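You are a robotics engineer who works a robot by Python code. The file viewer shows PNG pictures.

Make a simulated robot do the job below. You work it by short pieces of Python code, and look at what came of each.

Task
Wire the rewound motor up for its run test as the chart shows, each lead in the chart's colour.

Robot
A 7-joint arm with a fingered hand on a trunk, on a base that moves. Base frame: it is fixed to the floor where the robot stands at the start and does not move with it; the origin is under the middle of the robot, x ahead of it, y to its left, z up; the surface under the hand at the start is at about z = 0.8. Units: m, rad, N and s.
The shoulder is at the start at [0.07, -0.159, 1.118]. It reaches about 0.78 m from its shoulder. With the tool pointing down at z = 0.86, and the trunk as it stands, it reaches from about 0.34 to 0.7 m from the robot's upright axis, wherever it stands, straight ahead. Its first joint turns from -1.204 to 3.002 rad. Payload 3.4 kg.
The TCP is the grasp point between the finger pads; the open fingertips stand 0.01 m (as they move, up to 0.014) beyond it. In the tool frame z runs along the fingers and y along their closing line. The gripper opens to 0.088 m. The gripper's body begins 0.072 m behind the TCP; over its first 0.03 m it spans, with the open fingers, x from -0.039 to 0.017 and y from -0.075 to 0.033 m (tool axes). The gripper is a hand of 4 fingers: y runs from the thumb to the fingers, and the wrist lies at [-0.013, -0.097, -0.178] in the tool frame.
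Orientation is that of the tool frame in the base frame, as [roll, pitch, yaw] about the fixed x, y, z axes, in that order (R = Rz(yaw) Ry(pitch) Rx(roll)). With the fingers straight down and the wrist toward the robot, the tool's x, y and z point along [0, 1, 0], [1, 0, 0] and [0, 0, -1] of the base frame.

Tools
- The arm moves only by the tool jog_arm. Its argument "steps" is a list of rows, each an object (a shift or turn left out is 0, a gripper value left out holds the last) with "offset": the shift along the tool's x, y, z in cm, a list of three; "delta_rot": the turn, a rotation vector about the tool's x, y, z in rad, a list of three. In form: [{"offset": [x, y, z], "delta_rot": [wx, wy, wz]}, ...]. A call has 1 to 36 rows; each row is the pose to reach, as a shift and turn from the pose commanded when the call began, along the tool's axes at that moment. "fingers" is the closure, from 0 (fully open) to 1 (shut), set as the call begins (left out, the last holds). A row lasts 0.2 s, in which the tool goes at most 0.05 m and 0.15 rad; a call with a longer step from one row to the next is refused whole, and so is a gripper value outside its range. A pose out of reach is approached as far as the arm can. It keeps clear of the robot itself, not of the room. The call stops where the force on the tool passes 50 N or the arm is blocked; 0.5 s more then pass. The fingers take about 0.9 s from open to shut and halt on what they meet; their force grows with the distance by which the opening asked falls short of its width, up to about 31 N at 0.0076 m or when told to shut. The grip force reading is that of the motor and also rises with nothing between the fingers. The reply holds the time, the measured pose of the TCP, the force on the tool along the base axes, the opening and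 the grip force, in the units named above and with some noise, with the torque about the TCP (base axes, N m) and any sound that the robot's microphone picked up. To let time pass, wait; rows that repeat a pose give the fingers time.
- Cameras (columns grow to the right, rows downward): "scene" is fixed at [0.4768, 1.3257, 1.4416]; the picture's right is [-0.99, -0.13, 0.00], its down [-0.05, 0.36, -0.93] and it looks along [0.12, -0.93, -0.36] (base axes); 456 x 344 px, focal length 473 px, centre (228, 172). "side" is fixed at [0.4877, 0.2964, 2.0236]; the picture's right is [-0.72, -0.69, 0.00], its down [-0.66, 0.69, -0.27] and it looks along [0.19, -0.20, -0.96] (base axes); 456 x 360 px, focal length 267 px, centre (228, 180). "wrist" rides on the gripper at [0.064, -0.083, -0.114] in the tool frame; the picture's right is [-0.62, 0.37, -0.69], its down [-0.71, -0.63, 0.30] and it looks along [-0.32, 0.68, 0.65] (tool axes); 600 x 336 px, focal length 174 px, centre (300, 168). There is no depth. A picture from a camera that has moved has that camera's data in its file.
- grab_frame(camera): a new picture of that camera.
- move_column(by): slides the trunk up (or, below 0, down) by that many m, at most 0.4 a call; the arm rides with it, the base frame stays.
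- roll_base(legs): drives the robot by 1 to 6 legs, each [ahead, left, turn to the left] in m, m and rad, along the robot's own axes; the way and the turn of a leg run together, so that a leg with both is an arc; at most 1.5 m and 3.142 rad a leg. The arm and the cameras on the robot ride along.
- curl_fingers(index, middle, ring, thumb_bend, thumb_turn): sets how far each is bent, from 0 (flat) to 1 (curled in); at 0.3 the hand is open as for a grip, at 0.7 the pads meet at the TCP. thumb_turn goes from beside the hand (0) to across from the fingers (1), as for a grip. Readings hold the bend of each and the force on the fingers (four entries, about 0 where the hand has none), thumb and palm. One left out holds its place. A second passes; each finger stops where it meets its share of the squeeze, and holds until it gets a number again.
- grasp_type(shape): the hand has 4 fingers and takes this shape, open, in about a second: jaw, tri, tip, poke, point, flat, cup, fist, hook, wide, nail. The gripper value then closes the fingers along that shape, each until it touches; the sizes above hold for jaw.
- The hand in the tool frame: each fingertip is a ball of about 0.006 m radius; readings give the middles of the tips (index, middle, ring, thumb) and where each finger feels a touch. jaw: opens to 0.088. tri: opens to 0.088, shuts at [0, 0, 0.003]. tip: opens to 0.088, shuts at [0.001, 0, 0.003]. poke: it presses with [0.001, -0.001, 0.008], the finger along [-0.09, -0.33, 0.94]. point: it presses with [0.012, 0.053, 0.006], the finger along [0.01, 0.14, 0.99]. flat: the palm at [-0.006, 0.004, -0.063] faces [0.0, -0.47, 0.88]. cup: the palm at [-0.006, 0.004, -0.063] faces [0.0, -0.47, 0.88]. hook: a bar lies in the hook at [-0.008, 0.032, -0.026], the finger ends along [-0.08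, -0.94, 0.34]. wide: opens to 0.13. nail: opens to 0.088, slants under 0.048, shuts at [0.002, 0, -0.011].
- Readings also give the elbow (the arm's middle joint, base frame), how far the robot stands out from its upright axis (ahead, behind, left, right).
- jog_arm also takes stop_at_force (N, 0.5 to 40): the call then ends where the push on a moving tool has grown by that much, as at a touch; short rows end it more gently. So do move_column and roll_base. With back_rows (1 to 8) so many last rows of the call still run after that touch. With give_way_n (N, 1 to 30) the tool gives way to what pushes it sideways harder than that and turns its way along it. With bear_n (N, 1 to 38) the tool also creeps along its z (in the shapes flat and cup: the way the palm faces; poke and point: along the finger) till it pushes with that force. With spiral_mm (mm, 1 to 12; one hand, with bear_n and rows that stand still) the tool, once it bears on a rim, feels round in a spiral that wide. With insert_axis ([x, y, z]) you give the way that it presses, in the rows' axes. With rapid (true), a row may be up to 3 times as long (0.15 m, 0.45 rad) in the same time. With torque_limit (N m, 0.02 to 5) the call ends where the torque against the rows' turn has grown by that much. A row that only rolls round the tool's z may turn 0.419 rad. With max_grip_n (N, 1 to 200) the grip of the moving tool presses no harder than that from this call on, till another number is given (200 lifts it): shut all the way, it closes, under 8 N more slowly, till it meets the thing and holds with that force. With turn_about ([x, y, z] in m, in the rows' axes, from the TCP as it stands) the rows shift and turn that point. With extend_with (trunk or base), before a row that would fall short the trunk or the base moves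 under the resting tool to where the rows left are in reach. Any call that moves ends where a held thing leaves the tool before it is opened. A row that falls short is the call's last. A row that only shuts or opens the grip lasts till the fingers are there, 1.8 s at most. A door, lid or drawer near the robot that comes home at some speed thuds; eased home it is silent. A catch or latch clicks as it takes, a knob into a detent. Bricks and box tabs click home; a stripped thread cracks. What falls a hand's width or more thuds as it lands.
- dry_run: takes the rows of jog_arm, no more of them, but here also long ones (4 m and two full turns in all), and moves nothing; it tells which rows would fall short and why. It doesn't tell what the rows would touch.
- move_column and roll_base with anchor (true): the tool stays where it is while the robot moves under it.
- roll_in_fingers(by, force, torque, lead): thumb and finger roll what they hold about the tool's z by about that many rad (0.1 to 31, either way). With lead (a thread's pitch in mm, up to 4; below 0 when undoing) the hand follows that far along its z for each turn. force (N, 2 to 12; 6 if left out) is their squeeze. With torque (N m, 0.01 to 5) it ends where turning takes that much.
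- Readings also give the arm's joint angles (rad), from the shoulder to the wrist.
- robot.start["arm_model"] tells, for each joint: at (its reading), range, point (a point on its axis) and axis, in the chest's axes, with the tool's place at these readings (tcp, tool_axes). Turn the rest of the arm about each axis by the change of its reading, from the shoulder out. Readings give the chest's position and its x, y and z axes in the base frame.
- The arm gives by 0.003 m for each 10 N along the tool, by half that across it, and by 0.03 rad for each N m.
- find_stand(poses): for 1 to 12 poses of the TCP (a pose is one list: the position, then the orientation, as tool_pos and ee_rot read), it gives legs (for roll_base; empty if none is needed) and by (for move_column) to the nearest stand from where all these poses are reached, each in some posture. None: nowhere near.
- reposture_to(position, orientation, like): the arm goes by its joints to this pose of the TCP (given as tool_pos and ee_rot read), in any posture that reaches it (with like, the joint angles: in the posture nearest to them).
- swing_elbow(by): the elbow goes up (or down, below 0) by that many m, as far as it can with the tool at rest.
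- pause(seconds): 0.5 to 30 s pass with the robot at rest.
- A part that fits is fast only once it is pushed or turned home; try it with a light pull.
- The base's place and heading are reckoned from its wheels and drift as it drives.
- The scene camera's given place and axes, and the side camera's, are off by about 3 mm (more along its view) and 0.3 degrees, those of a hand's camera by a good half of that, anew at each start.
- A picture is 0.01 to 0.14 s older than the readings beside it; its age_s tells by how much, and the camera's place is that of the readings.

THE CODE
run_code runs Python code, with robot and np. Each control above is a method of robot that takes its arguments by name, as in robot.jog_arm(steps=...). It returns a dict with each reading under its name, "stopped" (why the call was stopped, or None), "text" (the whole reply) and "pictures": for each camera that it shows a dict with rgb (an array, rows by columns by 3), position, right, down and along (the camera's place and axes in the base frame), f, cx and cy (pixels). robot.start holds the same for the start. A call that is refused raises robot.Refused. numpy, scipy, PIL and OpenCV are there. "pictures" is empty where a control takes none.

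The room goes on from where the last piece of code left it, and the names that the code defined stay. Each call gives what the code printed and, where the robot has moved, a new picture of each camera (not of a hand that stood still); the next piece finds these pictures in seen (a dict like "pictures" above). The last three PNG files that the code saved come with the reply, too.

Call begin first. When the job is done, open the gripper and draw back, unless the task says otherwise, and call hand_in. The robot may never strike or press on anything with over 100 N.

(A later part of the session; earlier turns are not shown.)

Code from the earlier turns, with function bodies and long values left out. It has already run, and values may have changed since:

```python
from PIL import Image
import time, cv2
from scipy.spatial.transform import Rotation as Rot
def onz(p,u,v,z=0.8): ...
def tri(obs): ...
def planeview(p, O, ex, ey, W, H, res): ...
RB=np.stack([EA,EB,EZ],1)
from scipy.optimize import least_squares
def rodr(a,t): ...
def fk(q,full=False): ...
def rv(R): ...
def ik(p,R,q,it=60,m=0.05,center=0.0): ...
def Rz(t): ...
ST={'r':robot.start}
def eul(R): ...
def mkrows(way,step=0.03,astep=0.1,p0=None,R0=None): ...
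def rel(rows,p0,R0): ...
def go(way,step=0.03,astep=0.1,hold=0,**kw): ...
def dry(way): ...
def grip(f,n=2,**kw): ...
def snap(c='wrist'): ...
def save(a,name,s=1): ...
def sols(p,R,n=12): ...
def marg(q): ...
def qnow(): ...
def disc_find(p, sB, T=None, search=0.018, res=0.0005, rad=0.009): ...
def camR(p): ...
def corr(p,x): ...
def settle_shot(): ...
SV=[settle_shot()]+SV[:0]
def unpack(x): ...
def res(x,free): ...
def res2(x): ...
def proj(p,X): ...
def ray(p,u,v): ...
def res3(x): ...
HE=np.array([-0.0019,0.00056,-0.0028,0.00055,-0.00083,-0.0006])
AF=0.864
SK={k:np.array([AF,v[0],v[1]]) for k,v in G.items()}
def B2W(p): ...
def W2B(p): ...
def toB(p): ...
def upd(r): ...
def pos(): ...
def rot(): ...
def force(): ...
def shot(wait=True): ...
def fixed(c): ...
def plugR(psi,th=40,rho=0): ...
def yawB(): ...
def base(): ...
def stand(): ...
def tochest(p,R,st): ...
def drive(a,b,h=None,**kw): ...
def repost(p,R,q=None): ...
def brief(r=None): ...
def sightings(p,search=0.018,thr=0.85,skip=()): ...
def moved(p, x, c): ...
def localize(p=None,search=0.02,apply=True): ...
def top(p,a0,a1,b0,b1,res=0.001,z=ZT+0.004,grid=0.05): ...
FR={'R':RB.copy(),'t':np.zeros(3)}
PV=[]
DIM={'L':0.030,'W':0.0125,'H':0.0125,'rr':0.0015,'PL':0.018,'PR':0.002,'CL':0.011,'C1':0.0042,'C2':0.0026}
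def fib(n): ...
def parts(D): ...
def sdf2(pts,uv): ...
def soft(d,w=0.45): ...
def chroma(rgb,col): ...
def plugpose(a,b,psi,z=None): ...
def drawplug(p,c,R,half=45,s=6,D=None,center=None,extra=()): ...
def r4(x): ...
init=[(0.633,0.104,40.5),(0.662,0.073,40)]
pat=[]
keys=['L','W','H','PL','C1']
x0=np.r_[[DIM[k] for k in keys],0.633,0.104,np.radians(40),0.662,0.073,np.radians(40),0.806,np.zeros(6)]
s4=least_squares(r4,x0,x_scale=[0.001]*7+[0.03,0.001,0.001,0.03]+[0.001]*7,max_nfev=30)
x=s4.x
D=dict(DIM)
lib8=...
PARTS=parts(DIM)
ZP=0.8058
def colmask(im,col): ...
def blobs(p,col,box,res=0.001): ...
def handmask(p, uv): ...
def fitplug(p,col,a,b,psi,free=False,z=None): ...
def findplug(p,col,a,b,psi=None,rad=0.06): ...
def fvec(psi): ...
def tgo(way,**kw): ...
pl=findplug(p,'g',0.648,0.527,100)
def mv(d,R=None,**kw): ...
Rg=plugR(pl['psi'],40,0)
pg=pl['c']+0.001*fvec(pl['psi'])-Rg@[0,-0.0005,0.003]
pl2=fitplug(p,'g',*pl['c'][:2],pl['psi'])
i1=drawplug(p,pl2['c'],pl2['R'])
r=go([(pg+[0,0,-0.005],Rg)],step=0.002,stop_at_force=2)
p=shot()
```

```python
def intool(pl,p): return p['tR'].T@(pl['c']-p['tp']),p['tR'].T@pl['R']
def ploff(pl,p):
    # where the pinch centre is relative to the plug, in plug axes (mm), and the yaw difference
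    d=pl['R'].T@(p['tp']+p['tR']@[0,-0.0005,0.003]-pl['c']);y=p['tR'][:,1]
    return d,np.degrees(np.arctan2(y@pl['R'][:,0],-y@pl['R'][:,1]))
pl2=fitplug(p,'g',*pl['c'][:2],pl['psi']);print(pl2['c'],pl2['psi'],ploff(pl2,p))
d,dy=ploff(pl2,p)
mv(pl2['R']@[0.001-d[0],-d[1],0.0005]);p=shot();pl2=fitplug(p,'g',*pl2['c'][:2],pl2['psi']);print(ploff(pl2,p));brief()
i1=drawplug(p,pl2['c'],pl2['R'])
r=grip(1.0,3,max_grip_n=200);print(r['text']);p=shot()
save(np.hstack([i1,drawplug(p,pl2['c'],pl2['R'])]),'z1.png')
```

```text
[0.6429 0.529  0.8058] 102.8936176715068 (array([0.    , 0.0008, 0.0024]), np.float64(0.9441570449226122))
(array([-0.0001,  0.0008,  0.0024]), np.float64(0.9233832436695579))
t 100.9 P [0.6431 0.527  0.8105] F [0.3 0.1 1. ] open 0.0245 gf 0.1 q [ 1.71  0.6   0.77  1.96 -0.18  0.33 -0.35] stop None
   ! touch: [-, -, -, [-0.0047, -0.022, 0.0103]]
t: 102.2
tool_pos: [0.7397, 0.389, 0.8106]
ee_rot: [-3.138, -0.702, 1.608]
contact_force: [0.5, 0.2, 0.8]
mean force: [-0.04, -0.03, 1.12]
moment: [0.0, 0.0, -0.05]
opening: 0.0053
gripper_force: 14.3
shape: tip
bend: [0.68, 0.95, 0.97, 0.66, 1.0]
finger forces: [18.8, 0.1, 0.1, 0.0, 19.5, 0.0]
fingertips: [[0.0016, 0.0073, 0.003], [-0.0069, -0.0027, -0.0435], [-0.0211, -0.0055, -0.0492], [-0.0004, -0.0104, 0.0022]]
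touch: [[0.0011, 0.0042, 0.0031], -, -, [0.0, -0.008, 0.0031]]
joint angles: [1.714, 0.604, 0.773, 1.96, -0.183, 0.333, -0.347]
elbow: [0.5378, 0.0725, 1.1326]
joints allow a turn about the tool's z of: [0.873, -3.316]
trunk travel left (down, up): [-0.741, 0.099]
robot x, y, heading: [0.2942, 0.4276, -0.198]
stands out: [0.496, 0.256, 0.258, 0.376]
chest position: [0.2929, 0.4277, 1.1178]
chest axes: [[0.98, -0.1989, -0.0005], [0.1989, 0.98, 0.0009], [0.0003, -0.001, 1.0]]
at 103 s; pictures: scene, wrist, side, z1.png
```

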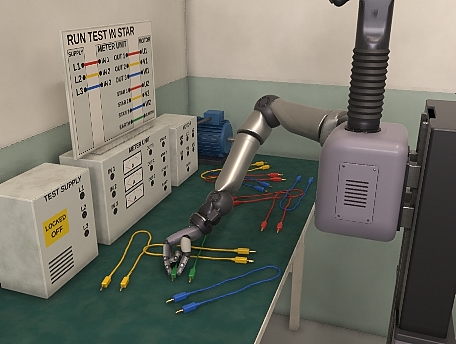

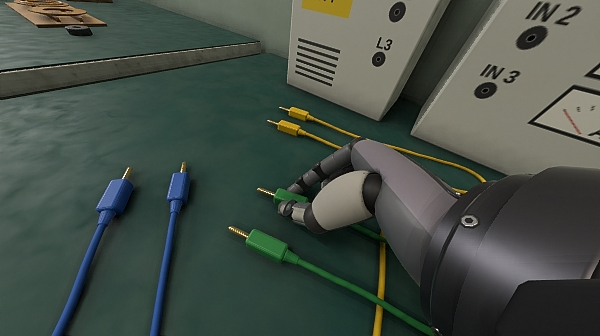

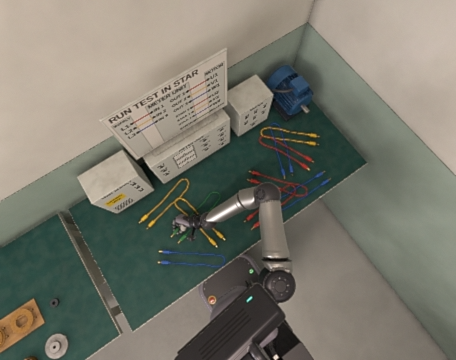

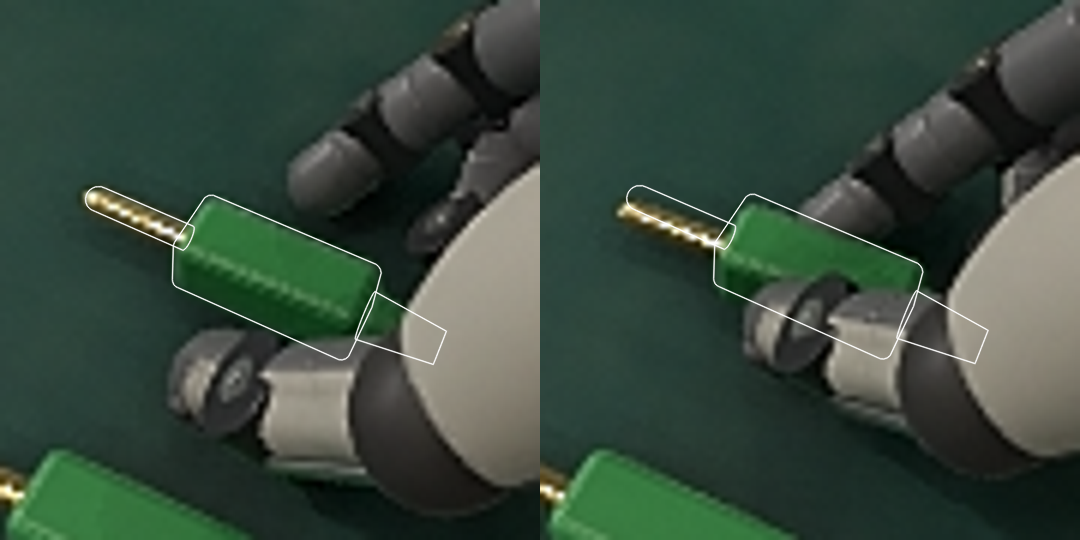

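```python
mv([0,0,0.03],step=0.01);p=shot();brief();i1=drawplug(p,pl2['c']+[0,0,0.03],pl2['R'])
tgo([([0.68,0.66,0.845],plugR(90,40,0))],step=0.015);brief();s1=fixed('side')
p=shot();save(np.hstack([i1,drawplug(p,p['tp']+[0,0,-0.004],Rz(np.radians(90)))]),'z1.png')
save(top(s1,0.38,0.9,0.15,0.9),'top.png')
```

```text
t 104.6 P [0.644  0.5273 0.8402] F [-0.2 -0.4 -0.2] open 0.0065 gf 14.5 q [ 1.84  0.6   0.74  2.02 -0.11  0.32 -0.34] stop None
   ! touch: [[0.0011, 0.0053, 0.0015], -, -, [0.0008, -0.0072, 0.002]]
t 107.0 P [0.6828 0.6606 0.8439] F [-0.1 -0.7  0.1] open 0.0065 gf 13.9 q [ 1.82  0.06  0.82  1.74  0.32  0.61 -0.22] stop None
   ! touch: [[0.001, 0.0049, 0.0029], -, -, [0.0012, -0.0072, 0.002]]
at 108 s; pictures: scene, wrist, side, z1.png, top.png
```

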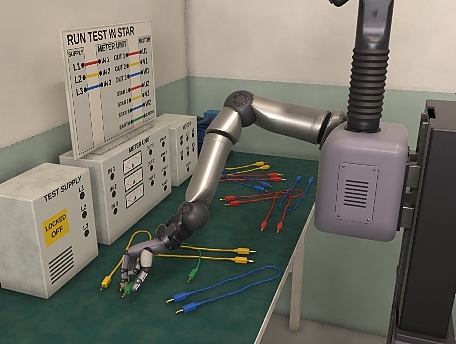

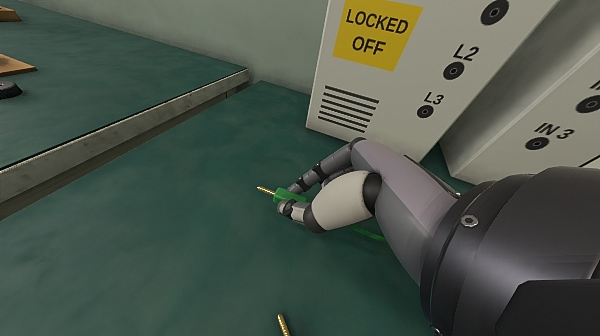

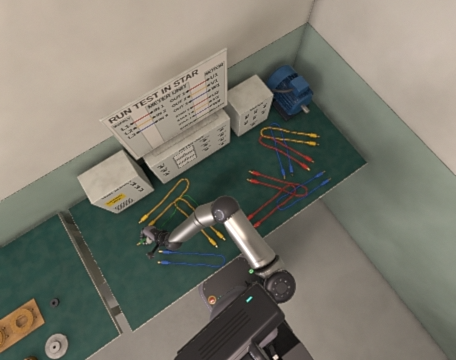

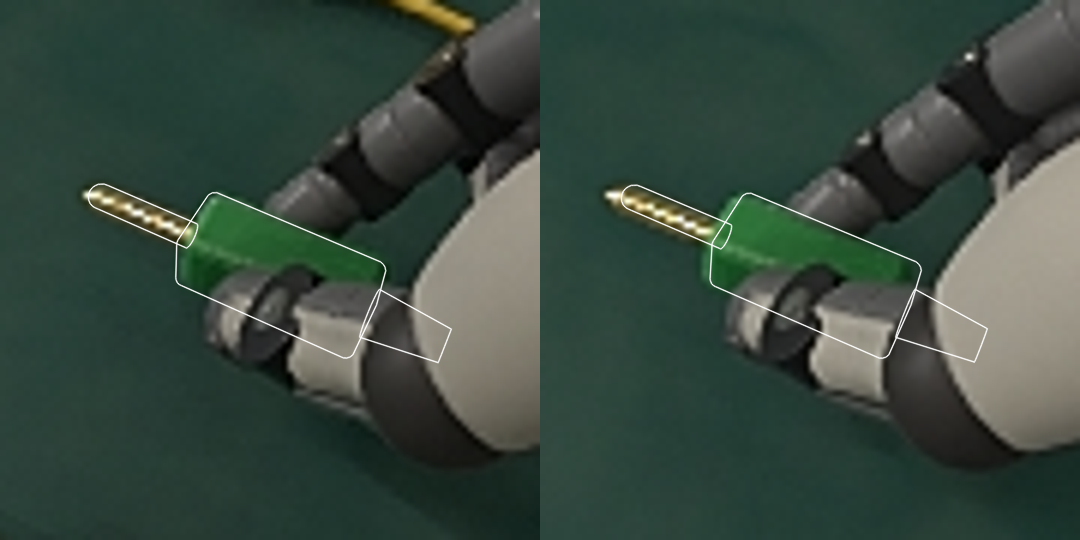

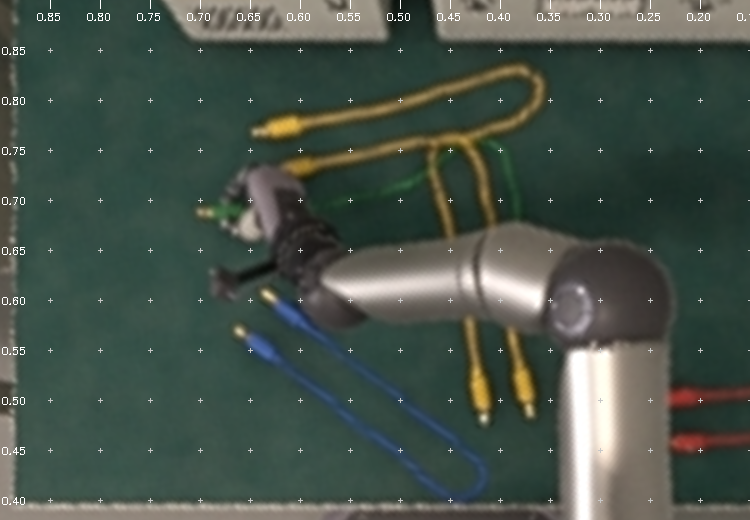

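```python
def crop(p,box,s): return np.array(Image.fromarray(p['rgb']).crop(box).resize((int((box[2]-box[0])*s),int((box[3]-box[1])*s)),Image.LANCZOS))
tgo([([0.66,0.76,0.86],plugR(90,40,0))],step=0.015);brief();a=fixed('scene')
tgo([([0.66,0.66,0.98],plugR(60,40,0))],step=0.015);brief();b=fixed('scene')
save(np.hstack([crop(a,(60,160,290,344),3.2),crop(b,(60,160,290,344),3.2)]),'z1.png')
```

```text
t 109.6 P [0.6576 0.7607 0.8609] F [ 0.7 -0.1 -0.3] open 0.006 gf 14.5 q [ 1.82 -0.25  0.9   1.53  0.59  0.66 -0.3 ] stop None
   ! touch: [[0.0019, 0.0052, 0.0033], -, -, [0.0014, -0.0068, 0.0016]]
t 112.2 P [0.6608 0.6575 0.9803] F [ 0.4 -0.5  0.2] open 0.0059 gf 14.0 q [ 2.18 -0.04  1.07  1.92  1.01  1.11 -0.16] stop None
   ! touch: [[0.0009, 0.0048, 0.0036], -, -, [0.0001, -0.0069, 0.0018]]
at 112 s; pictures: scene, wrist, side, z1.png
```

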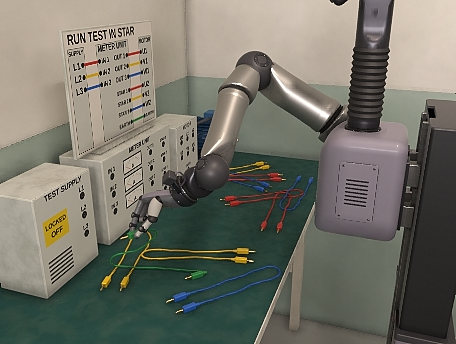

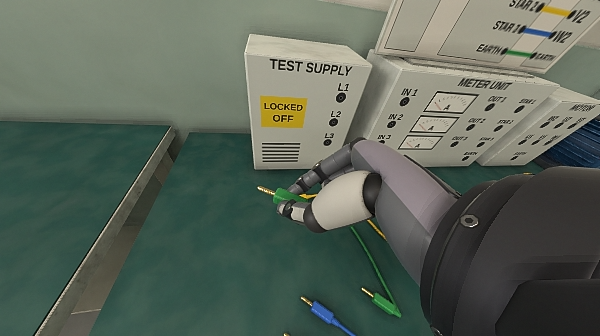

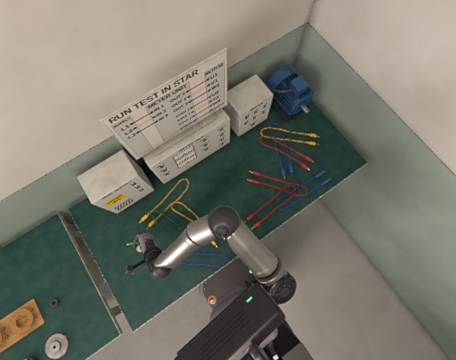

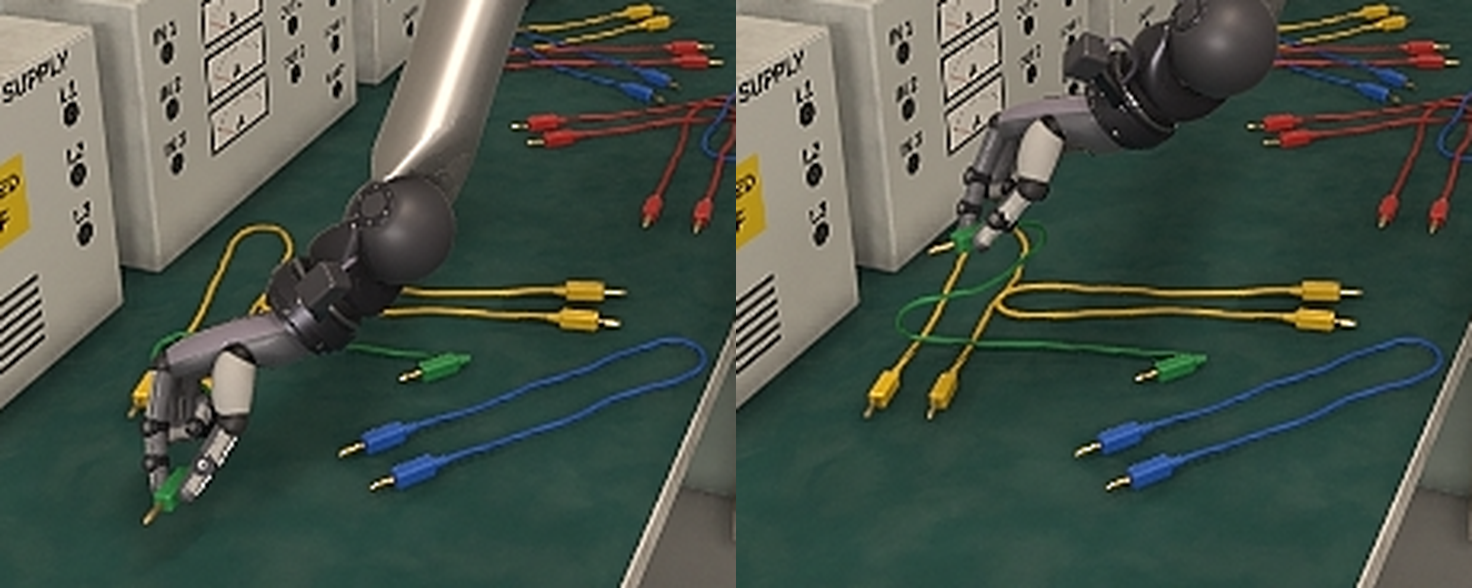

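```python
lib9=r'''
def pnp_solve(p,ob,sp=0.003,sr=0.006):
    c=p['position']
    X=np.array([o[0] for o in ob]);U=np.array([o[1] for o in ob])
    def f(x): return np.r_[((proj(moved(p,x,c),X)-U)/0.15).ravel(),x[:3]/sp,x[3:]/sr]
    s=least_squares(f,np.zeros(6),loss='cauchy',f_scale=1.5,x_scale=0.001)
    e=np.linalg.norm(s.fun[:-6].reshape(-1,2),axis=1)*0.15
    return s.x,e
def footprint(p,X):
    J=np.stack([proj(p,X+[0,0.001,0])-proj(p,X),proj(p,X+[0,0,0.001])-proj(p,X)],1);return np.linalg.svd(J)[1]
TRES=0.0005
def patch(p,X,hw,hh):
    nw,nh=int(round(hw/TRES)),int(round(hh/TRES))
    return planeview(p,X+[0,nw*TRES,nh*TRES],[0,-1,0],[0,0,-1],2*nw+1,2*nh+1,TRES)
def inview(p,X,hw,hh,m=2):
    C=X+np.array([[0,i*hw,j*hh] for i in(-1,1) for j in(-1,1)])
    if ((C-p['position'])@p['along']).min()<0.02: return False
    uv=proj(p,C);return uv[:,0].min()>m and uv[:,0].max()<599-m and uv[:,1].min()>m and uv[:,1].max()<335-m
def match(p,search=0.006,thr=0.8):
    ob=[]
    for k,(X,hw,hh,tp) in TPL.items():
        if not inview(p,X,hw,hh): continue
        sv=footprint(p,X)
        if sv[1]<0.16: continue
        im=patch(p,X,hw+search,hh+search).astype(np.float32).min(2)
        t=cv2.GaussianBlur(tp,(0,0),max(0.3,0.35/sv[1]/0.5)) if sv[1]<0.6 else tp
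        cc=cv2.matchTemplate(im,t,cv2.TM_CCOEFF_NORMED);n=cc.shape[0]//2
        i,j=np.unravel_index(cc.argmax(),cc.shape)
        if cc[i,j]<thr or i in(0,2*n) or j in(0,2*n): continue
        di=0.5*(cc[i-1,j]-cc[i+1,j])/(cc[i-1,j]-2*cc[i,j]+cc[i+1,j]);dj=0.5*(cc[i,j-1]-cc[i,j+1])/(cc[i,j-1]-2*cc[i,j]+cc[i,j+1])
        ob.append((X,proj(p,X-np.array([0,j+dj-n,i+di-n])*TRES),k,float(cc[i,j])))
    return ob
def pnp(p,search=0.008,verbose=False,sp=0.003):
    ob=match(p,search)
    if len(ob)<2:
        q=dict(p);q['n']=len(ob);q['dx']=np.zeros(6);print('pnp: few',len(ob));return q
    x,e=pnp_solve(p,ob,sp);q=moved(p,x,p['position'])
    ob=match(q,0.003,0.85)
    if len(ob)>=2: x,e=pnp_solve(p,ob,sp);q=moved(p,x,p['position'])
    q['n']=int((e<0.4).sum());q['dx']=x;q['seen']=[o[2] for o,ee in zip(ob,e) if ee<0.4]
    if verbose: print('pnp n',len(e),'good',q['n'],'med',np.median(e).round(2),'dx',(x*1000).round(1))
    return q
def localize(p=None,search=0.02):
    p=p or shot();ob=match(p,search,0.8)
    if len(ob)<4: print('localize: only',len(ob));return None
    c=p['position'];X=np.array([o[0] for o in ob]);U=np.array([o[1] for o in ob])
    def f(x):
        q=moved(p,np.r_[x[0],x[1],x[3],0,0,x[2]],c)
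        return np.r_[(proj(q,X)-U).ravel(),x[2]/0.05,x[3]/0.005]
    s=least_squares(f,np.zeros(4),loss='soft_l1',f_scale=0.3,x_scale=0.001)
    s=least_squares(f,s.x,loss='cauchy',f_scale=0.4,x_scale=0.001);x=s.x
    e=np.linalg.norm(s.fun[:-2].reshape(-1,2),axis=1);ok=(e<0.7).sum()
    print('localize good',ok,'of',len(ob),'shift mm',(x[[0,1,3]]*1000).round(1),'yaw',round(np.degrees(x[2]),2))
    if ok>=4 and ok>=0.5*len(ob):
        Rg=Rz(x[2]);tg=c-Rg@c+[x[0],x[1],0];R2=FR['R']@Rg.T;FR['t']=FR['t']-R2@tg;FR['R']=R2
        return x
    print('  not applied')
RP0=plugR(0,40,0).T   # plug axes in the tool frame, nominal
def toolcam(p):
    q=dict(p);R=p['tR'];q['position']=R.T@(p['position']-p['tp'])
    for k in('right','down','along'): q[k]=R.T@p[k]
    return q
def held(p,col,x0=None,th=40):
    q=toolcam(p);R0=plugR(0,th,0).T
    tc=[t for t in ST['r'].get('touch',[]) if t is not None and not isinstance(t,str)]
    ft=np.array(ST['r']['fingertips']);ym=-0.001
    mid=np.array([0.001,ym,0.0025]);c0=mid+R0@[-0.001,0,-0.002]
    def pose(x): return c0+R0@x[:3],R0@Rz(x[3])@rodr([0,1.,0],x[4])@rodr([1.,0,0],x[5])
    x=np.zeros(6) if x0 is None else np.array(x0,float)
    sig=np.array([0.006,0.0006,0.0015,0.06,0.25,0.15])*2.5
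    U,V=np.meshgrid(np.arange(235,312),np.arange(165,225));uv0=np.stack([U,V],-1).reshape(-1,2)
    for w,band in(((1.5,8),(0.8,5),(0.45,4)) if x0 is None else ((0.8,6),(0.45,4))):
        c,R=pose(x);bd,pn,cn=[sdf2(proj(q,c+P@R.T),uv0)[0] for P in PARTS]
        px=p['rgb'][uv0[:,1],uv0[:,0]].astype(float);ch=chroma(px,col);fg=np.percentile(ch[bd<0],70)
        thumb=(uv0[:,0]>275)&(uv0[:,1]>196+np.maximum(0,282-uv0[:,0])*0.8)
        grey=cv2.dilate(((ch<0.35*fg)&thumb).reshape(U.shape).astype(np.uint8),np.ones((3,3),np.uint8)).ravel()>0
        m=(np.minimum(bd,pn)<band)&~grey
        uv=uv0[m];px=px[m];ch=ch[m];bg=np.percentile(ch,20);al=np.clip((ch-bg)/(fg-bg)*1.15,0,1)
        g=px[:,0]-px[:,2];near=(pn[m]<band)&(bd[m]>1.5);g0=np.percentile(g[near],30);g1=np.percentile(g[near],88)
        gold=np.clip((g-g0)/(g1-g0)*1.15,0,1)
        def f(y):
            c,R=pose(y);bd,pn,cn=[sdf2(proj(q,c+P@R.T),uv)[0] for P in PARTS]
            return np.r_[(soft(bd,w)-al)*soft(-pn+1.0)*0.8,(soft(pn,w)-gold)*soft(-bd+1.2),y/sig]
        s=least_squares(f,x,x_scale=[0.001]*3+[0.03]*3,max_nfev=15);x=s.x
    c,R=pose(x)
    return dict(c=c,R=R,x=x,tip=c+R[:,0]*(DIM['L']/2+DIM['PL']),rms=np.sqrt(np.mean(s.fun**2)),col=col)
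def hstr(h): return 'held mm %s yaw/pitch/roll %s rms %.2f'%((h['x'][:3]*1000).round(1),np.degrees(h['x'][3:]).round(1),h['rms'])
def drawheld(p,h,extra=(),half=36,s=7): return drawplug(p,p['tp']+p['tR']@h['c'],p['tR']@h['R'],half,s,center=p['tp']+p['tR']@(h['c']+h['R'][:,0]*0.018),extra=extra)
'''
open('lib9.py','w').write(lib9);exec(lib9)
FRs=dict(FR);FR.update(R=RB.copy(),t=np.zeros(3))
SVB=[toB(corr(p,HE)) for p in SV];FR.update(FRs)
SVB+=PV
SVP=[]
for p in SVB:
    ob=[(SK[k],uv) for k,uv,_ in sightings(p,0.008,0.88)]
    if len(ob)>=5:
        x,e=pnp_solve(p,ob,0.005,0.01);SVP.append(moved(p,x,p['position']))
TPL={}
m=int(0.012/TRES);yy,xx=np.mgrid[-m:m+1,-m:m+1]*TRES;dt=(np.clip((np.hypot(xx,yy)-0.009)/0.001+0.5,0,1)*100).astype(np.float32)
for k,s in SK.items(): TPL[k]=(s,0.012,0.012,dt)
feats={'l'+k:(s+[0,0,0.0185],0.016 if len(k)==2 and k!='EM' else 0.025,0.0085) for k,s in SK.items()}
feats.update({'MOT':(np.array([AF,-0.0584,0.9975]),0.038,0.009),'MU1':(np.array([AF,0.29,1.029]),0.03,0.009),'MU2':(np.array([AF,0.228,1.029]),0.025,0.009),'TS':(np.array([AF,0.58,1.029]),0.035,0.009)})
for i,z in enumerate((0.969,0.919,0.869)):
    feats[f'mr{i}']=(np.array([AF,0.262,z-0.002]),0.012,0.012);feats[f'ml{i}']=(np.array([AF,0.36,z-0.002]),0.012,0.012)
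feats['grl']=(np.array([AF,0.612,0.858]),0.012,0.034)
ims=[]
for k,(X,hw,hh) in feats.items():
    c=[p for p in SVP if inview(p,X,hw,hh) and not((proj(p,X)[0]>262) and proj(p,X)[1]>125)]
    if not c: print('none',k);continue
    p=max(c,key=lambda p:footprint(p,X)[1]);a=patch(p,X,hw,hh);TPL[k]=(X,hw,hh,a.astype(np.float32).min(2))
    b=np.zeros((70,160,3),np.uint8);b[:min(70,a.shape[0]),:a.shape[1]]=a[:70];ims.append(b)
while len(ims)%8: ims.append(ims[0]*0)
save(np.vstack([np.hstack(ims[i:i+8]) for i in range(0,len(ims),8)]),'tpl.png')
p=shot();h=held(p,'g');print(hstr(h),ST['r'].get('touch'));pnp(p,verbose=True);save(drawheld(p,h),'z1.png')
```

```text
held mm [-0.3  0.1  1.5] yaw/pitch/roll [ 2.3  0.9 10.8] rms 0.16 [[0.0007, 0.0053, 0.0031], None, None, [0.0013, -0.008, 0.0022]]
pnp n 36 good 28 med 0.21 dx [ 0.6  1.8  1.4  6.9  1.2 -0. ]
at 113 s; pictures: scene, wrist, side, tpl.png, z1.png
```

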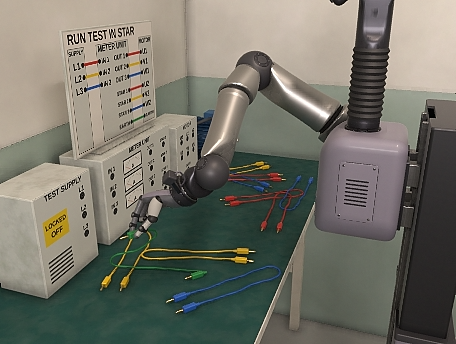

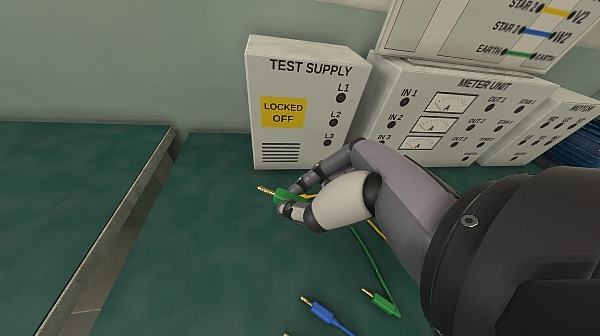

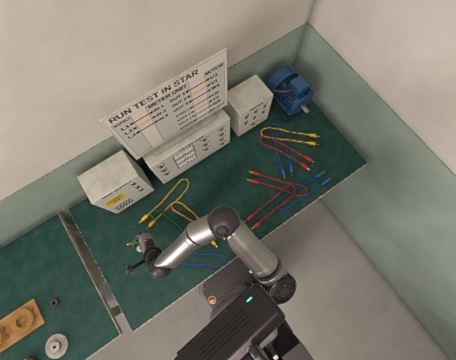

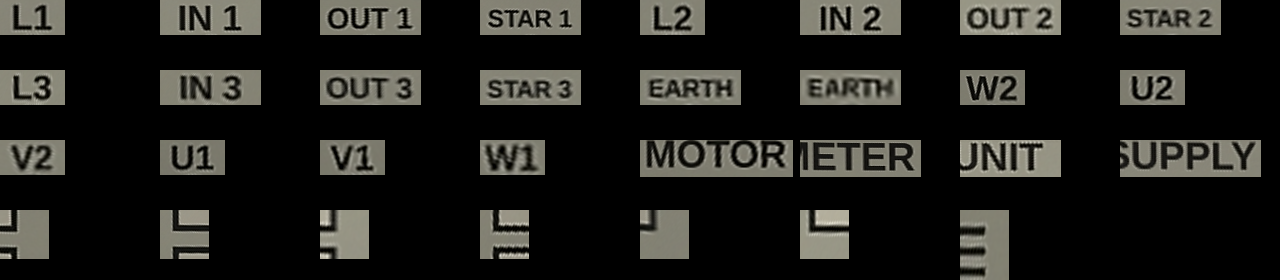

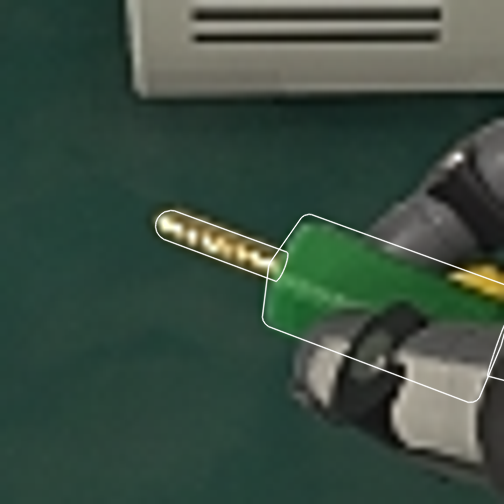

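```python
lib10=r'''
def insR(h,rho,th=40):
    R=plugR(0,th,rho);ax=R@h['R'][:,0];w=np.cross(ax,[1.,0,0]);s=np.linalg.norm(w)
    return Rot.from_rotvec(w/max(s,1e-9)*np.arcsin(s)).as_matrix()@R
def look(col,k,h=None,wait=True):
    p=pnp(shot(wait));h=held(p,col,None if h is None else h['x'])
    tip=p['tp']+p['tR']@h['tip'];ax=p['tR']@h['R'][:,0]
    return p,h,tip-SK[k],ax
def lstr(p,h,e,ax): return 'tip-sock mm %s axis deg %s pnp n %d dx %s | %s'%((e*1000).round(1),np.degrees(ax[1:]).round(1),p['n'],(p['dx'][:3]*1000).round(1),hstr(h))
def sockx(k): return [(SK[k],(255,0,255))]
'''
open('lib10.py','w').write(lib10);exec(lib10)
k='E';rho=15
R=insR(h,rho)
tgo([([0.68,0.40,0.98],plugR(20,40,0)),(SK[k]-[0.08,0,-0.04]-R@h['tip'],R)],step=0.02);localize()
tgo([(SK[k]-[0.025,0,0]-R@h['tip'],R)],step=0.015)
p,h,e,ax=look('g',k,h);print(lstr(p,h,e,ax));ims=[drawheld(p,h,sockx(k))]
for i in range(2):
    mv(np.array([-0.005,0,0])-e,step=0.005);p,h,e,ax=look('g',k,h);print(lstr(p,h,e,ax));ims.append(drawheld(p,h,sockx(k)))
brief();save(np.hstack(ims),'z1.png')
```

```text
localize good 14 of 14 shift mm [-1.1  2.8  0.7] yaw -0.24
tip-sock mm [-22.   -0.8   2.9] axis deg [-2.9  6.2] pnp n 9 dx [-0.3 -0.5  0.8] | held mm [ 0.2  0.7 -0.6] yaw/pitch/roll [ 1.  -5.6  8. ] rms 0.10
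tip-sock mm [-5.4  1.6  0.7] axis deg [-2.6  5.8] pnp n 7 dx [ 0.8 -0.3  0.8] | held mm [ 0.1  0.8 -0.1] yaw/pitch/roll [ 1.3 -5.1  8.1] rms 0.10
tip-sock mm [-4.4 -0.4 -0.8] axis deg [-2.8  5.4] pnp n 7 dx [-0.3  0.4  0.1] | held mm [ 0.1  0.8 -0.1] yaw/pitch/roll [ 1.  -4.8  8.2] rms 0.10
t 124.7 P [0.8256 0.1241 0.8353] F [0.  0.3 0.1] open 0.0063 gf 13.9 q [ 1.92  0.74  0.5   1.42  1.03  0.74 -0.09] stop None
   ! touch: [[0.001, 0.0035, 0.0028], -, -, [0.0012, -0.0068, 0.0017]]
at 125 s; pictures: scene, wrist, side, z1.png
```

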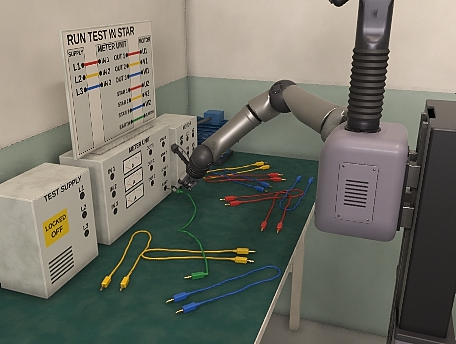

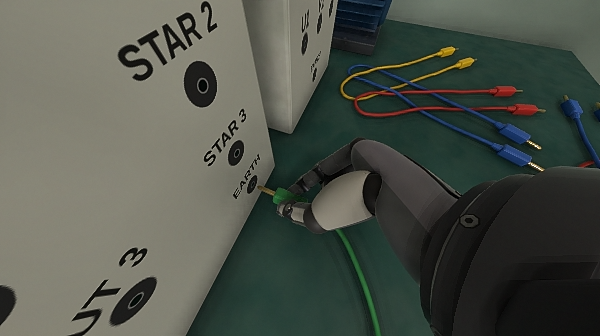

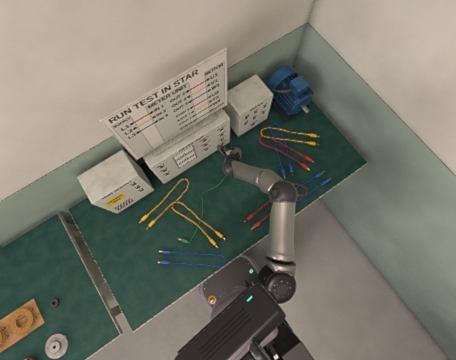

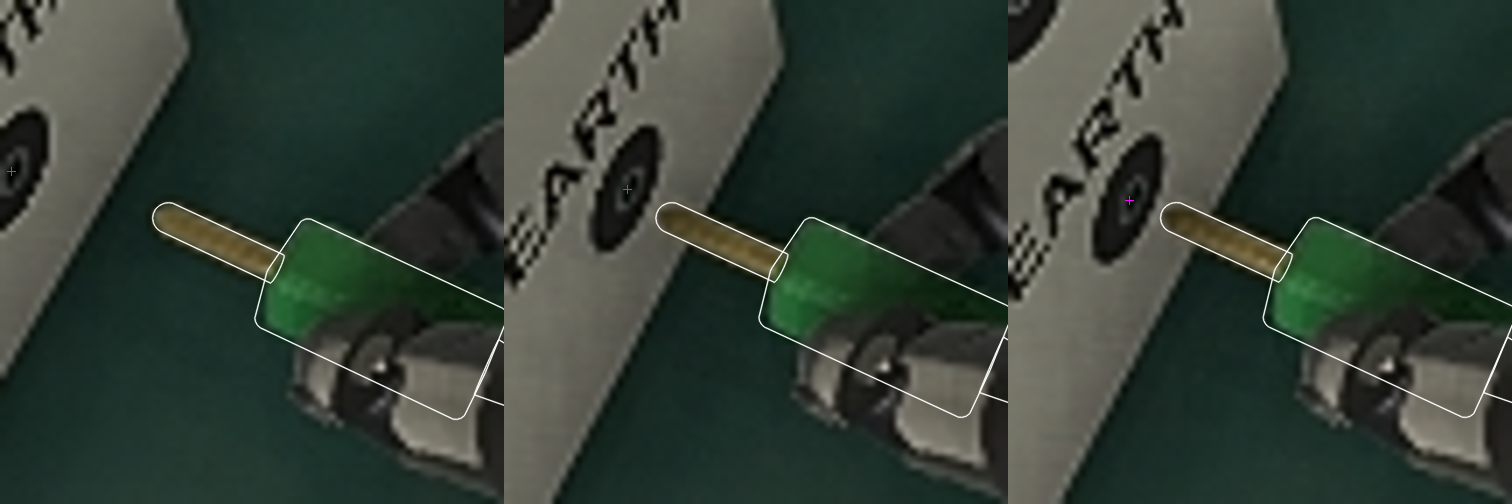

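```python
def align(p,h,k,rho,stand_off,step=0.005):
    Rw=insR(h,rho);pw=SK[k]-[stand_off,0,0]-Rw@h['tip']
    dR=Rw@p['tR'].T
    return go([(pos()+pw-p['tp'],dR@rot())],step=step,astep=0.05)
align(p,h,k,rho,0.004);p,h,e,ax=look('g',k,h);print(lstr(p,h,e,ax));ims=[drawheld(p,h,sockx(k))]
mv(np.array([-0.002,0,0])-e,step=0.005);p,h,e,ax=look('g',k,h);print(lstr(p,h,e,ax));ims.append(drawheld(p,h,sockx(k)))
r=mv([0.010,-e[1],-e[2]],step=0.001,stop_at_force=2);brief()
p,h,e,ax=look('g',k,h);print(lstr(p,h,e,ax));ims.append(drawheld(p,h,sockx(k)));brief();save(np.hstack(ims),'z1.png')
```

```text
tip-sock mm [-4.2  0.4  0.2] axis deg [-0.   1.6] pnp n 6 dx [-0.8 -0.4  0.6] | held mm [0.2 0.8 0. ] yaw/pitch/roll [ 1.6 -6.4  8.3] rms 0.09
tip-sock mm [-3.4 -0.6  0.2] axis deg [-0.1  1.4] pnp n 6 dx [-1.   0.1 -0.1] | held mm [0.1 0.9 0.2] yaw/pitch/roll [ 1.4 -6.2  8.1] rms 0.11
t 129.6 P [0.835  0.1238 0.8395] F [-0.9 -0.5 -0.7] open 0.0066 gf 13.7 q [ 1.91  0.7   0.52  1.3   1.27  0.72 -0.39] stop None
   ! touch: [[0.0005, 0.0048, 0.0025], -, -, [0.0015, -0.0073, 0.002]]
tip-sock mm [ 3.7 -2.8 -9.9] axis deg [ -4.5 -19.5] pnp n 4 dx [-0.4 -0.9  0.5] | held mm [0.3 0.9 0.6] yaw/pitch/roll [-8.7 13.1 11. ] rms 0.13
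t 130.1 P [0.8352 0.124  0.8396] F [-1.3  0.  -0.4] open 0.0061 gf 13.9 q [ 1.91  0.7   0.52  1.3   1.27  0.72 -0.39] stop None
   ! touch: [[0.0009, 0.005, 0.0021], -, -, [0.0003, -0.0068, 0.002]]
at 130 s; pictures: scene, wrist, side, z1.png
```

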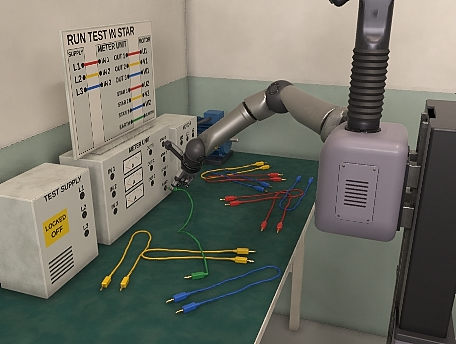

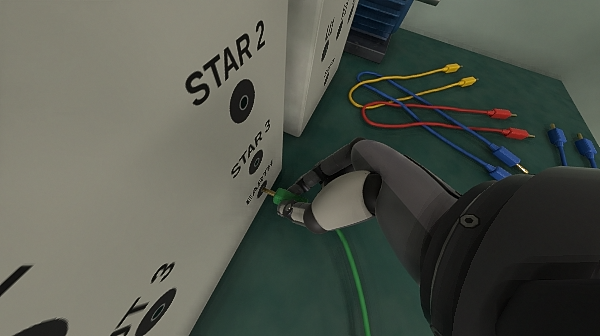

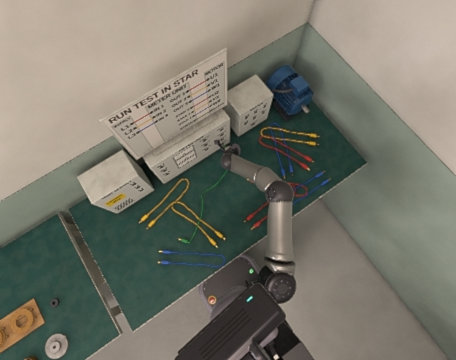

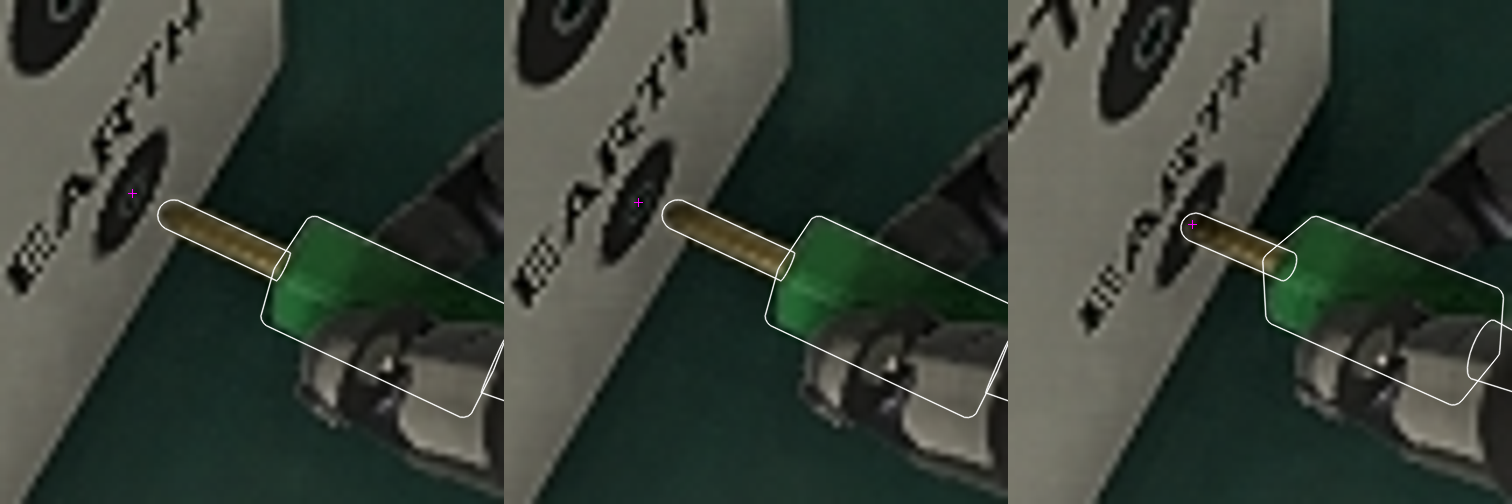

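```python
ims=[]
hh=dict(h);hh['x']=np.array([0.0001,0.0009,0.0002,*np.radians([1.4,-6.2,8.1])])
R0=plugR(0,40,0).T;hh['c']=np.array([0.001,-0.001,0.0025])+R0@[-0.001,0,-0.002]+R0@hh['x'][:3];hh['R']=R0@Rz(hh['x'][3])@rodr([0,1.,0],hh['x'][4])@rodr([1.,0,0],hh['x'][5]);hh['tip']=hh['c']+hh['R'][:,0]*0.033
for i in range(3):
    r=mv([0.005,0,0],step=0.001,stop_at_force=10);brief();p=pnp(shot());print('   ',force().round(1),(p['tp']+p['tR']@hh['tip']-SK[k])*1000,p['n']);ims.append(drawheld(p,hh,sockx(k)))
    if r['stopped'] or abs(force()[0])>10: break
save(np.hstack(ims),'z1.png')
```

```text
t 131.8 P [0.8381 0.1231 0.8398] F [-7.8 -0.8 -0.3] open 0.0041 gf 31.2 q [ 1.9   0.69  0.52  1.27  1.29  0.72 -0.41] stop None
   ! touch: [[0.0011, 0.0062, 0.0025], -, -, [-0.0007, -0.0057, 0.0019]]
    [-7.4 -1.1 -0.5] [ 8.3191 -1.0276  2.179 ] 4
t 133.9 P [0.8385 0.1222 0.8413] F [-14.1  -1.2  -0.7] open 0.0042 gf 31.6 q [ 1.88  0.68  0.53  1.24  1.31  0.72 -0.43] stop None
   ! touch: [[0.0008, 0.0065, 0.0025], -, -, [-0.0008, -0.0073, 0.0008]]
    [-14.5  -0.8  -0.3] [10.1327 -1.4058  2.6016] 4
at 134 s; pictures: scene, wrist, side, z1.png
```

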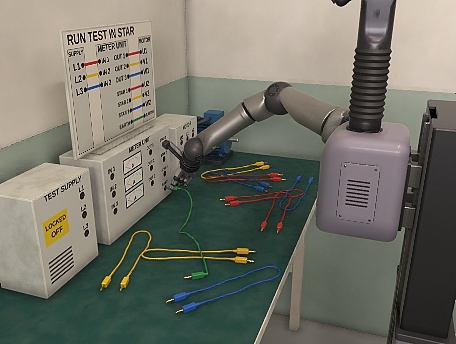

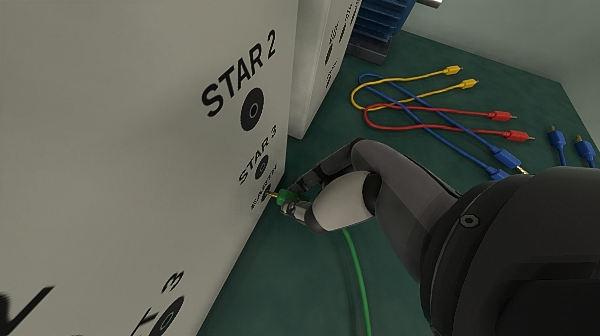

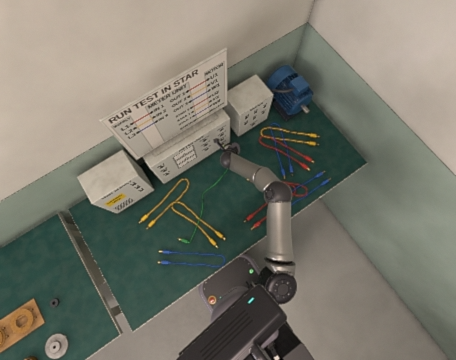

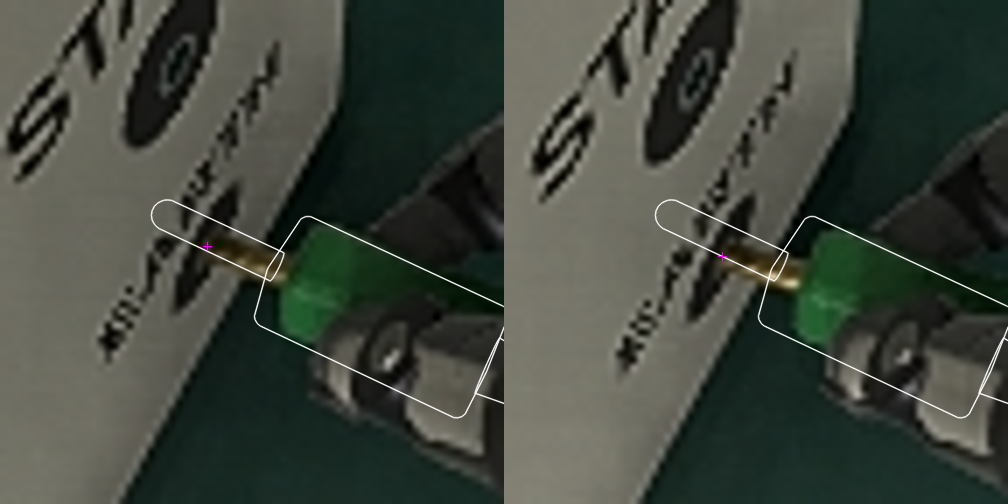

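```python
def fm(sec=1.0):
    r=upd(robot.pause(seconds=sec));return force(),FR['R'].T@np.array(r['moment'])
def relmv(pts,n=1,dR=None,**kw):
    # rows relative to the commanded pose, offsets in bench axes
    R=rot();rows=[];a=np.zeros(3)
    for b in pts:
        b=np.asarray(b,float)
        for i in range(1,n+1): rows.append({'offset':[float(v) for v in R.T@(a+(b-a)*i/n)*100]})
        a=b
    return upd(robot.jog_arm(steps=rows,**kw))
print(fm(),ST['r']['fingertips'],ST['r']['finger forces'])
ims=[]
for d in ([-0.005,0,0],[0,0,0.003],[0,0,-0.006],[0,0,0.003],[0,0.003,0],[0,-0.006,0],[0,0.003,0]):
    relmv([d],3);F,M=fm();p=pnp(shot(False));print(d,F.round(2),M,((p['tp']+p['tR']@hh['tip']-SK[k])*1000).round(1),ST['r']['gripper_force']);ims.append(drawheld(p,hh,sockx(k),half=30,s=6))
ims.append(ims[0]*0)
save(np.vstack([np.hstack(ims[:4]),np.hstack(ims[4:])]),'z1.png')
```

```text
(array([-14.2441,  -0.6734,  -0.53  ]), array([-0.0157,  0.0784,  0.    ])) [[0.0004, 0.0077, 0.0038], [-0.0075, -0.0024, -0.0491], [-0.0215, -0.0041, -0.0549], [-0.001, -0.0091, 0.0006]] [28.7, 0.0, 0.1, 0.1, 29.1, 0.0]
[-0.005, 0, 0] [-3.52  2.62 -1.11] [-0.0098 -0.002   0.02  ] [11.3  1.2  1.9] 31.2
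[0, 0, 0.003] [-1.72  2.41 -5.24] [ 0.0137 -0.0177  0.06  ] [11.4  0.9  2.2] 30.8
[0, 0, -0.006] [-0.2   0.29  0.72] [ 0.0137 -0.0177  0.    ] [11.3  0.1 -0.9] 13.8
[0, 0, 0.003] [-0.93  0.14  0.18] [0.002  0.0412 0.01  ] [11.6  0.1  1.1] 14.5
[0, 0.003, 0] [-1.97 -1.69 -1.39] [ 0.0078  0.0118 -0.04  ] [12.1  2.3  1.8] 30.7
[0, -0.006, 0] [ 0.2   3.87 -0.48] [-0.0039 -0.0314  0.    ] [12.1 -1.5  1.4] 30.6
[0, 0.003, 0] [-1.49  0.11 -1.01] [-0.0314  0.0039  0.01  ] [11.7 -0.1  1.8] 22.7
at 150 s; pictures: scene, wrist, side, z1.png
```

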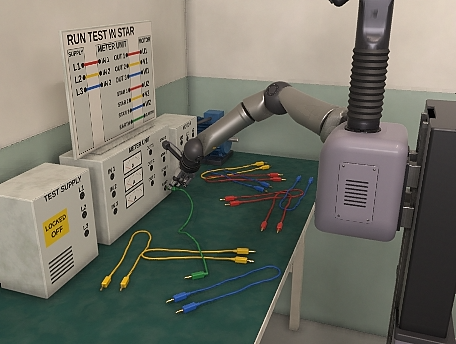

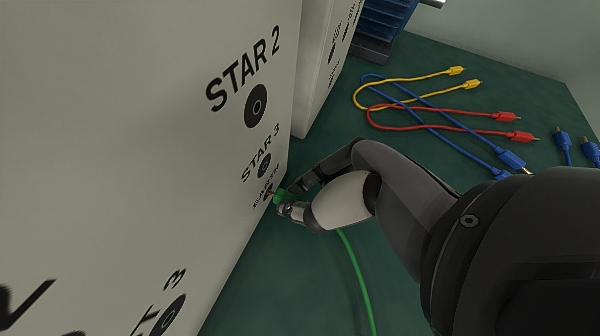

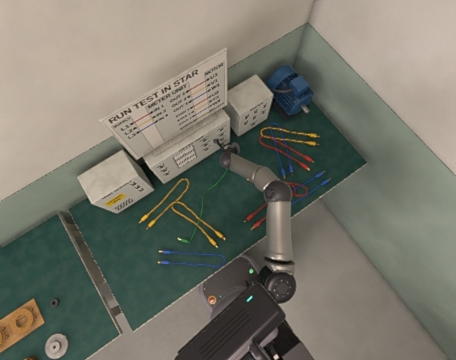

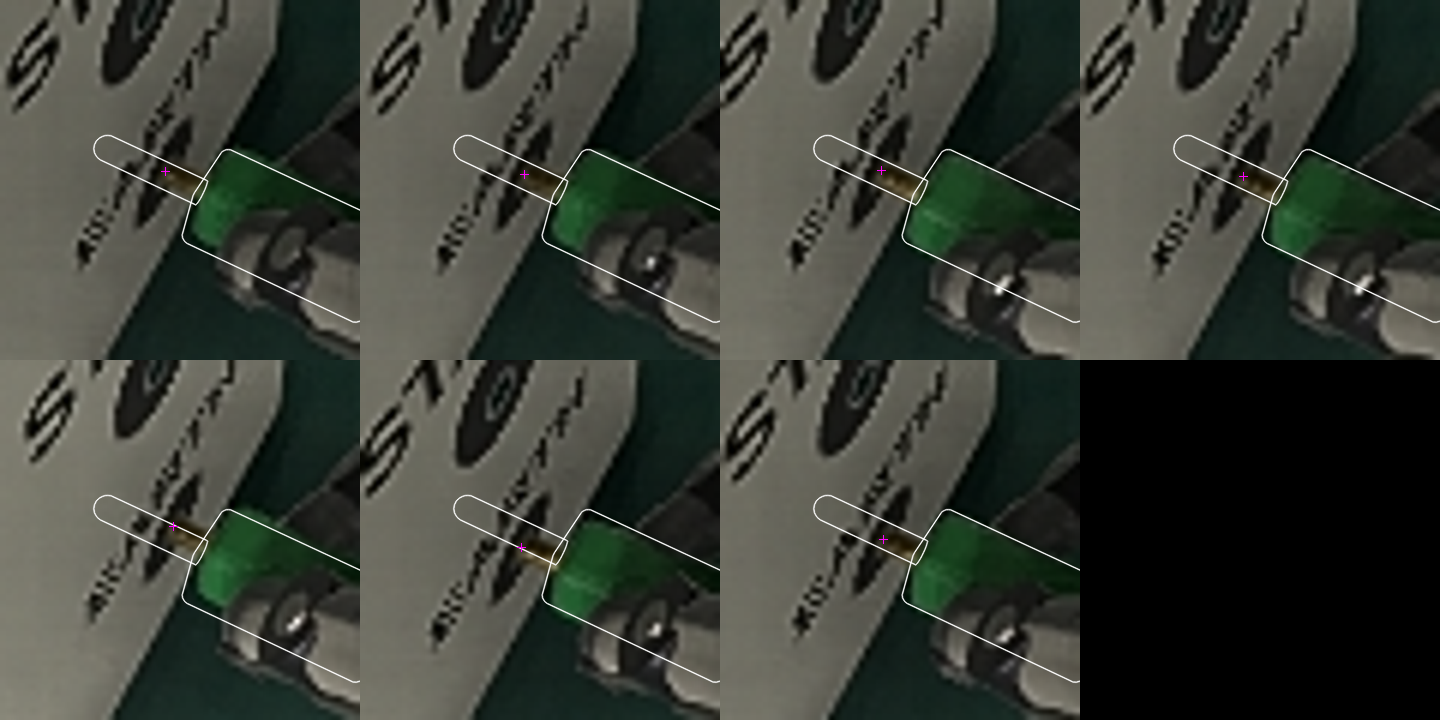

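```python
print(p['position'])
ims=[]
relmv([[0,0,-0.0012]],2)
for i in range(5):
    relmv([[0.003,0,0]],3);F,M=fm(0.5);p=pnp(shot(False));print(F.round(2),M,((p['tp']+p['tR']@hh['tip']-SK[k])*1000).round(1),ST['r']['gripper_force'],p['position'][0].round(4));brief();ims.append(drawheld(p,hh,sockx(k),half=30,s=6))
    if F[0]<-13: break
save(np.hstack(ims),'z1.png')
```

```text
[0.8301 0.1729 0.9898]
[-2.56  0.82  0.41] [ 0.0078  0.0118 -0.01  ] [12.8 -0.   0.4] 31.3 0.8311
t 152.8 P [0.8418 0.1225 0.8386] F [-2.6  0.8  0.4] open 0.0039 gf 31.3 q [ 1.88  0.68  0.53  1.25  1.3   0.71 -0.42] stop None
   ! touch: [[0.0018, 0.0058, 0.003], -, -, [0.0004, -0.0068, 0.0016]]
[-9.25  2.12  1.97] [-0.0451 -0.0294 -0.02  ] [14.2 -0.4  0. ] 31.0 0.8329
t 154.3 P [0.8441 0.1228 0.8382] F [-9.3  2.1  2. ] open 0.0037 gf 31.0 q [ 1.87  0.67  0.53  1.23  1.32  0.71 -0.44] stop None
   ! touch: [[0.0014, 0.0049, 0.0028], -, -, [0.0002, -0.0063, 0.0024]]
[-11.49   2.77   0.82] [ 0.0294  0.0059 -0.02  ] [14.6 -0.6  0.1] 30.7 0.8339
t 155.5 P [0.8447 0.1237 0.8382] F [-11.5   2.8   0.8] open 0.004 gf 30.7 q [ 1.87  0.67  0.54  1.22  1.32  0.71 -0.45] stop None
   ! touch: [[0.0011, 0.0044, 0.003], -, -, [0.0002, -0.0065, 0.0018]]
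[-15.55   4.18   0.59] [ 0.0294  0.0059 -0.03  ] [16.2 -0.9 -0.2] 31.3 0.8364
t 157.0 P [0.8456 0.1229 0.8381] F [-15.6   4.2   0.6] open 0.004 gf 31.3 q [ 1.86  0.66  0.54  1.2   1.34  0.71 -0.47] stop None
   ! touch: [[0.0007, 0.0048, 0.0027], -, -, [0.0003, -0.007, 0.0013]]
at 157 s; pictures: scene, wrist, side, z1.png
```

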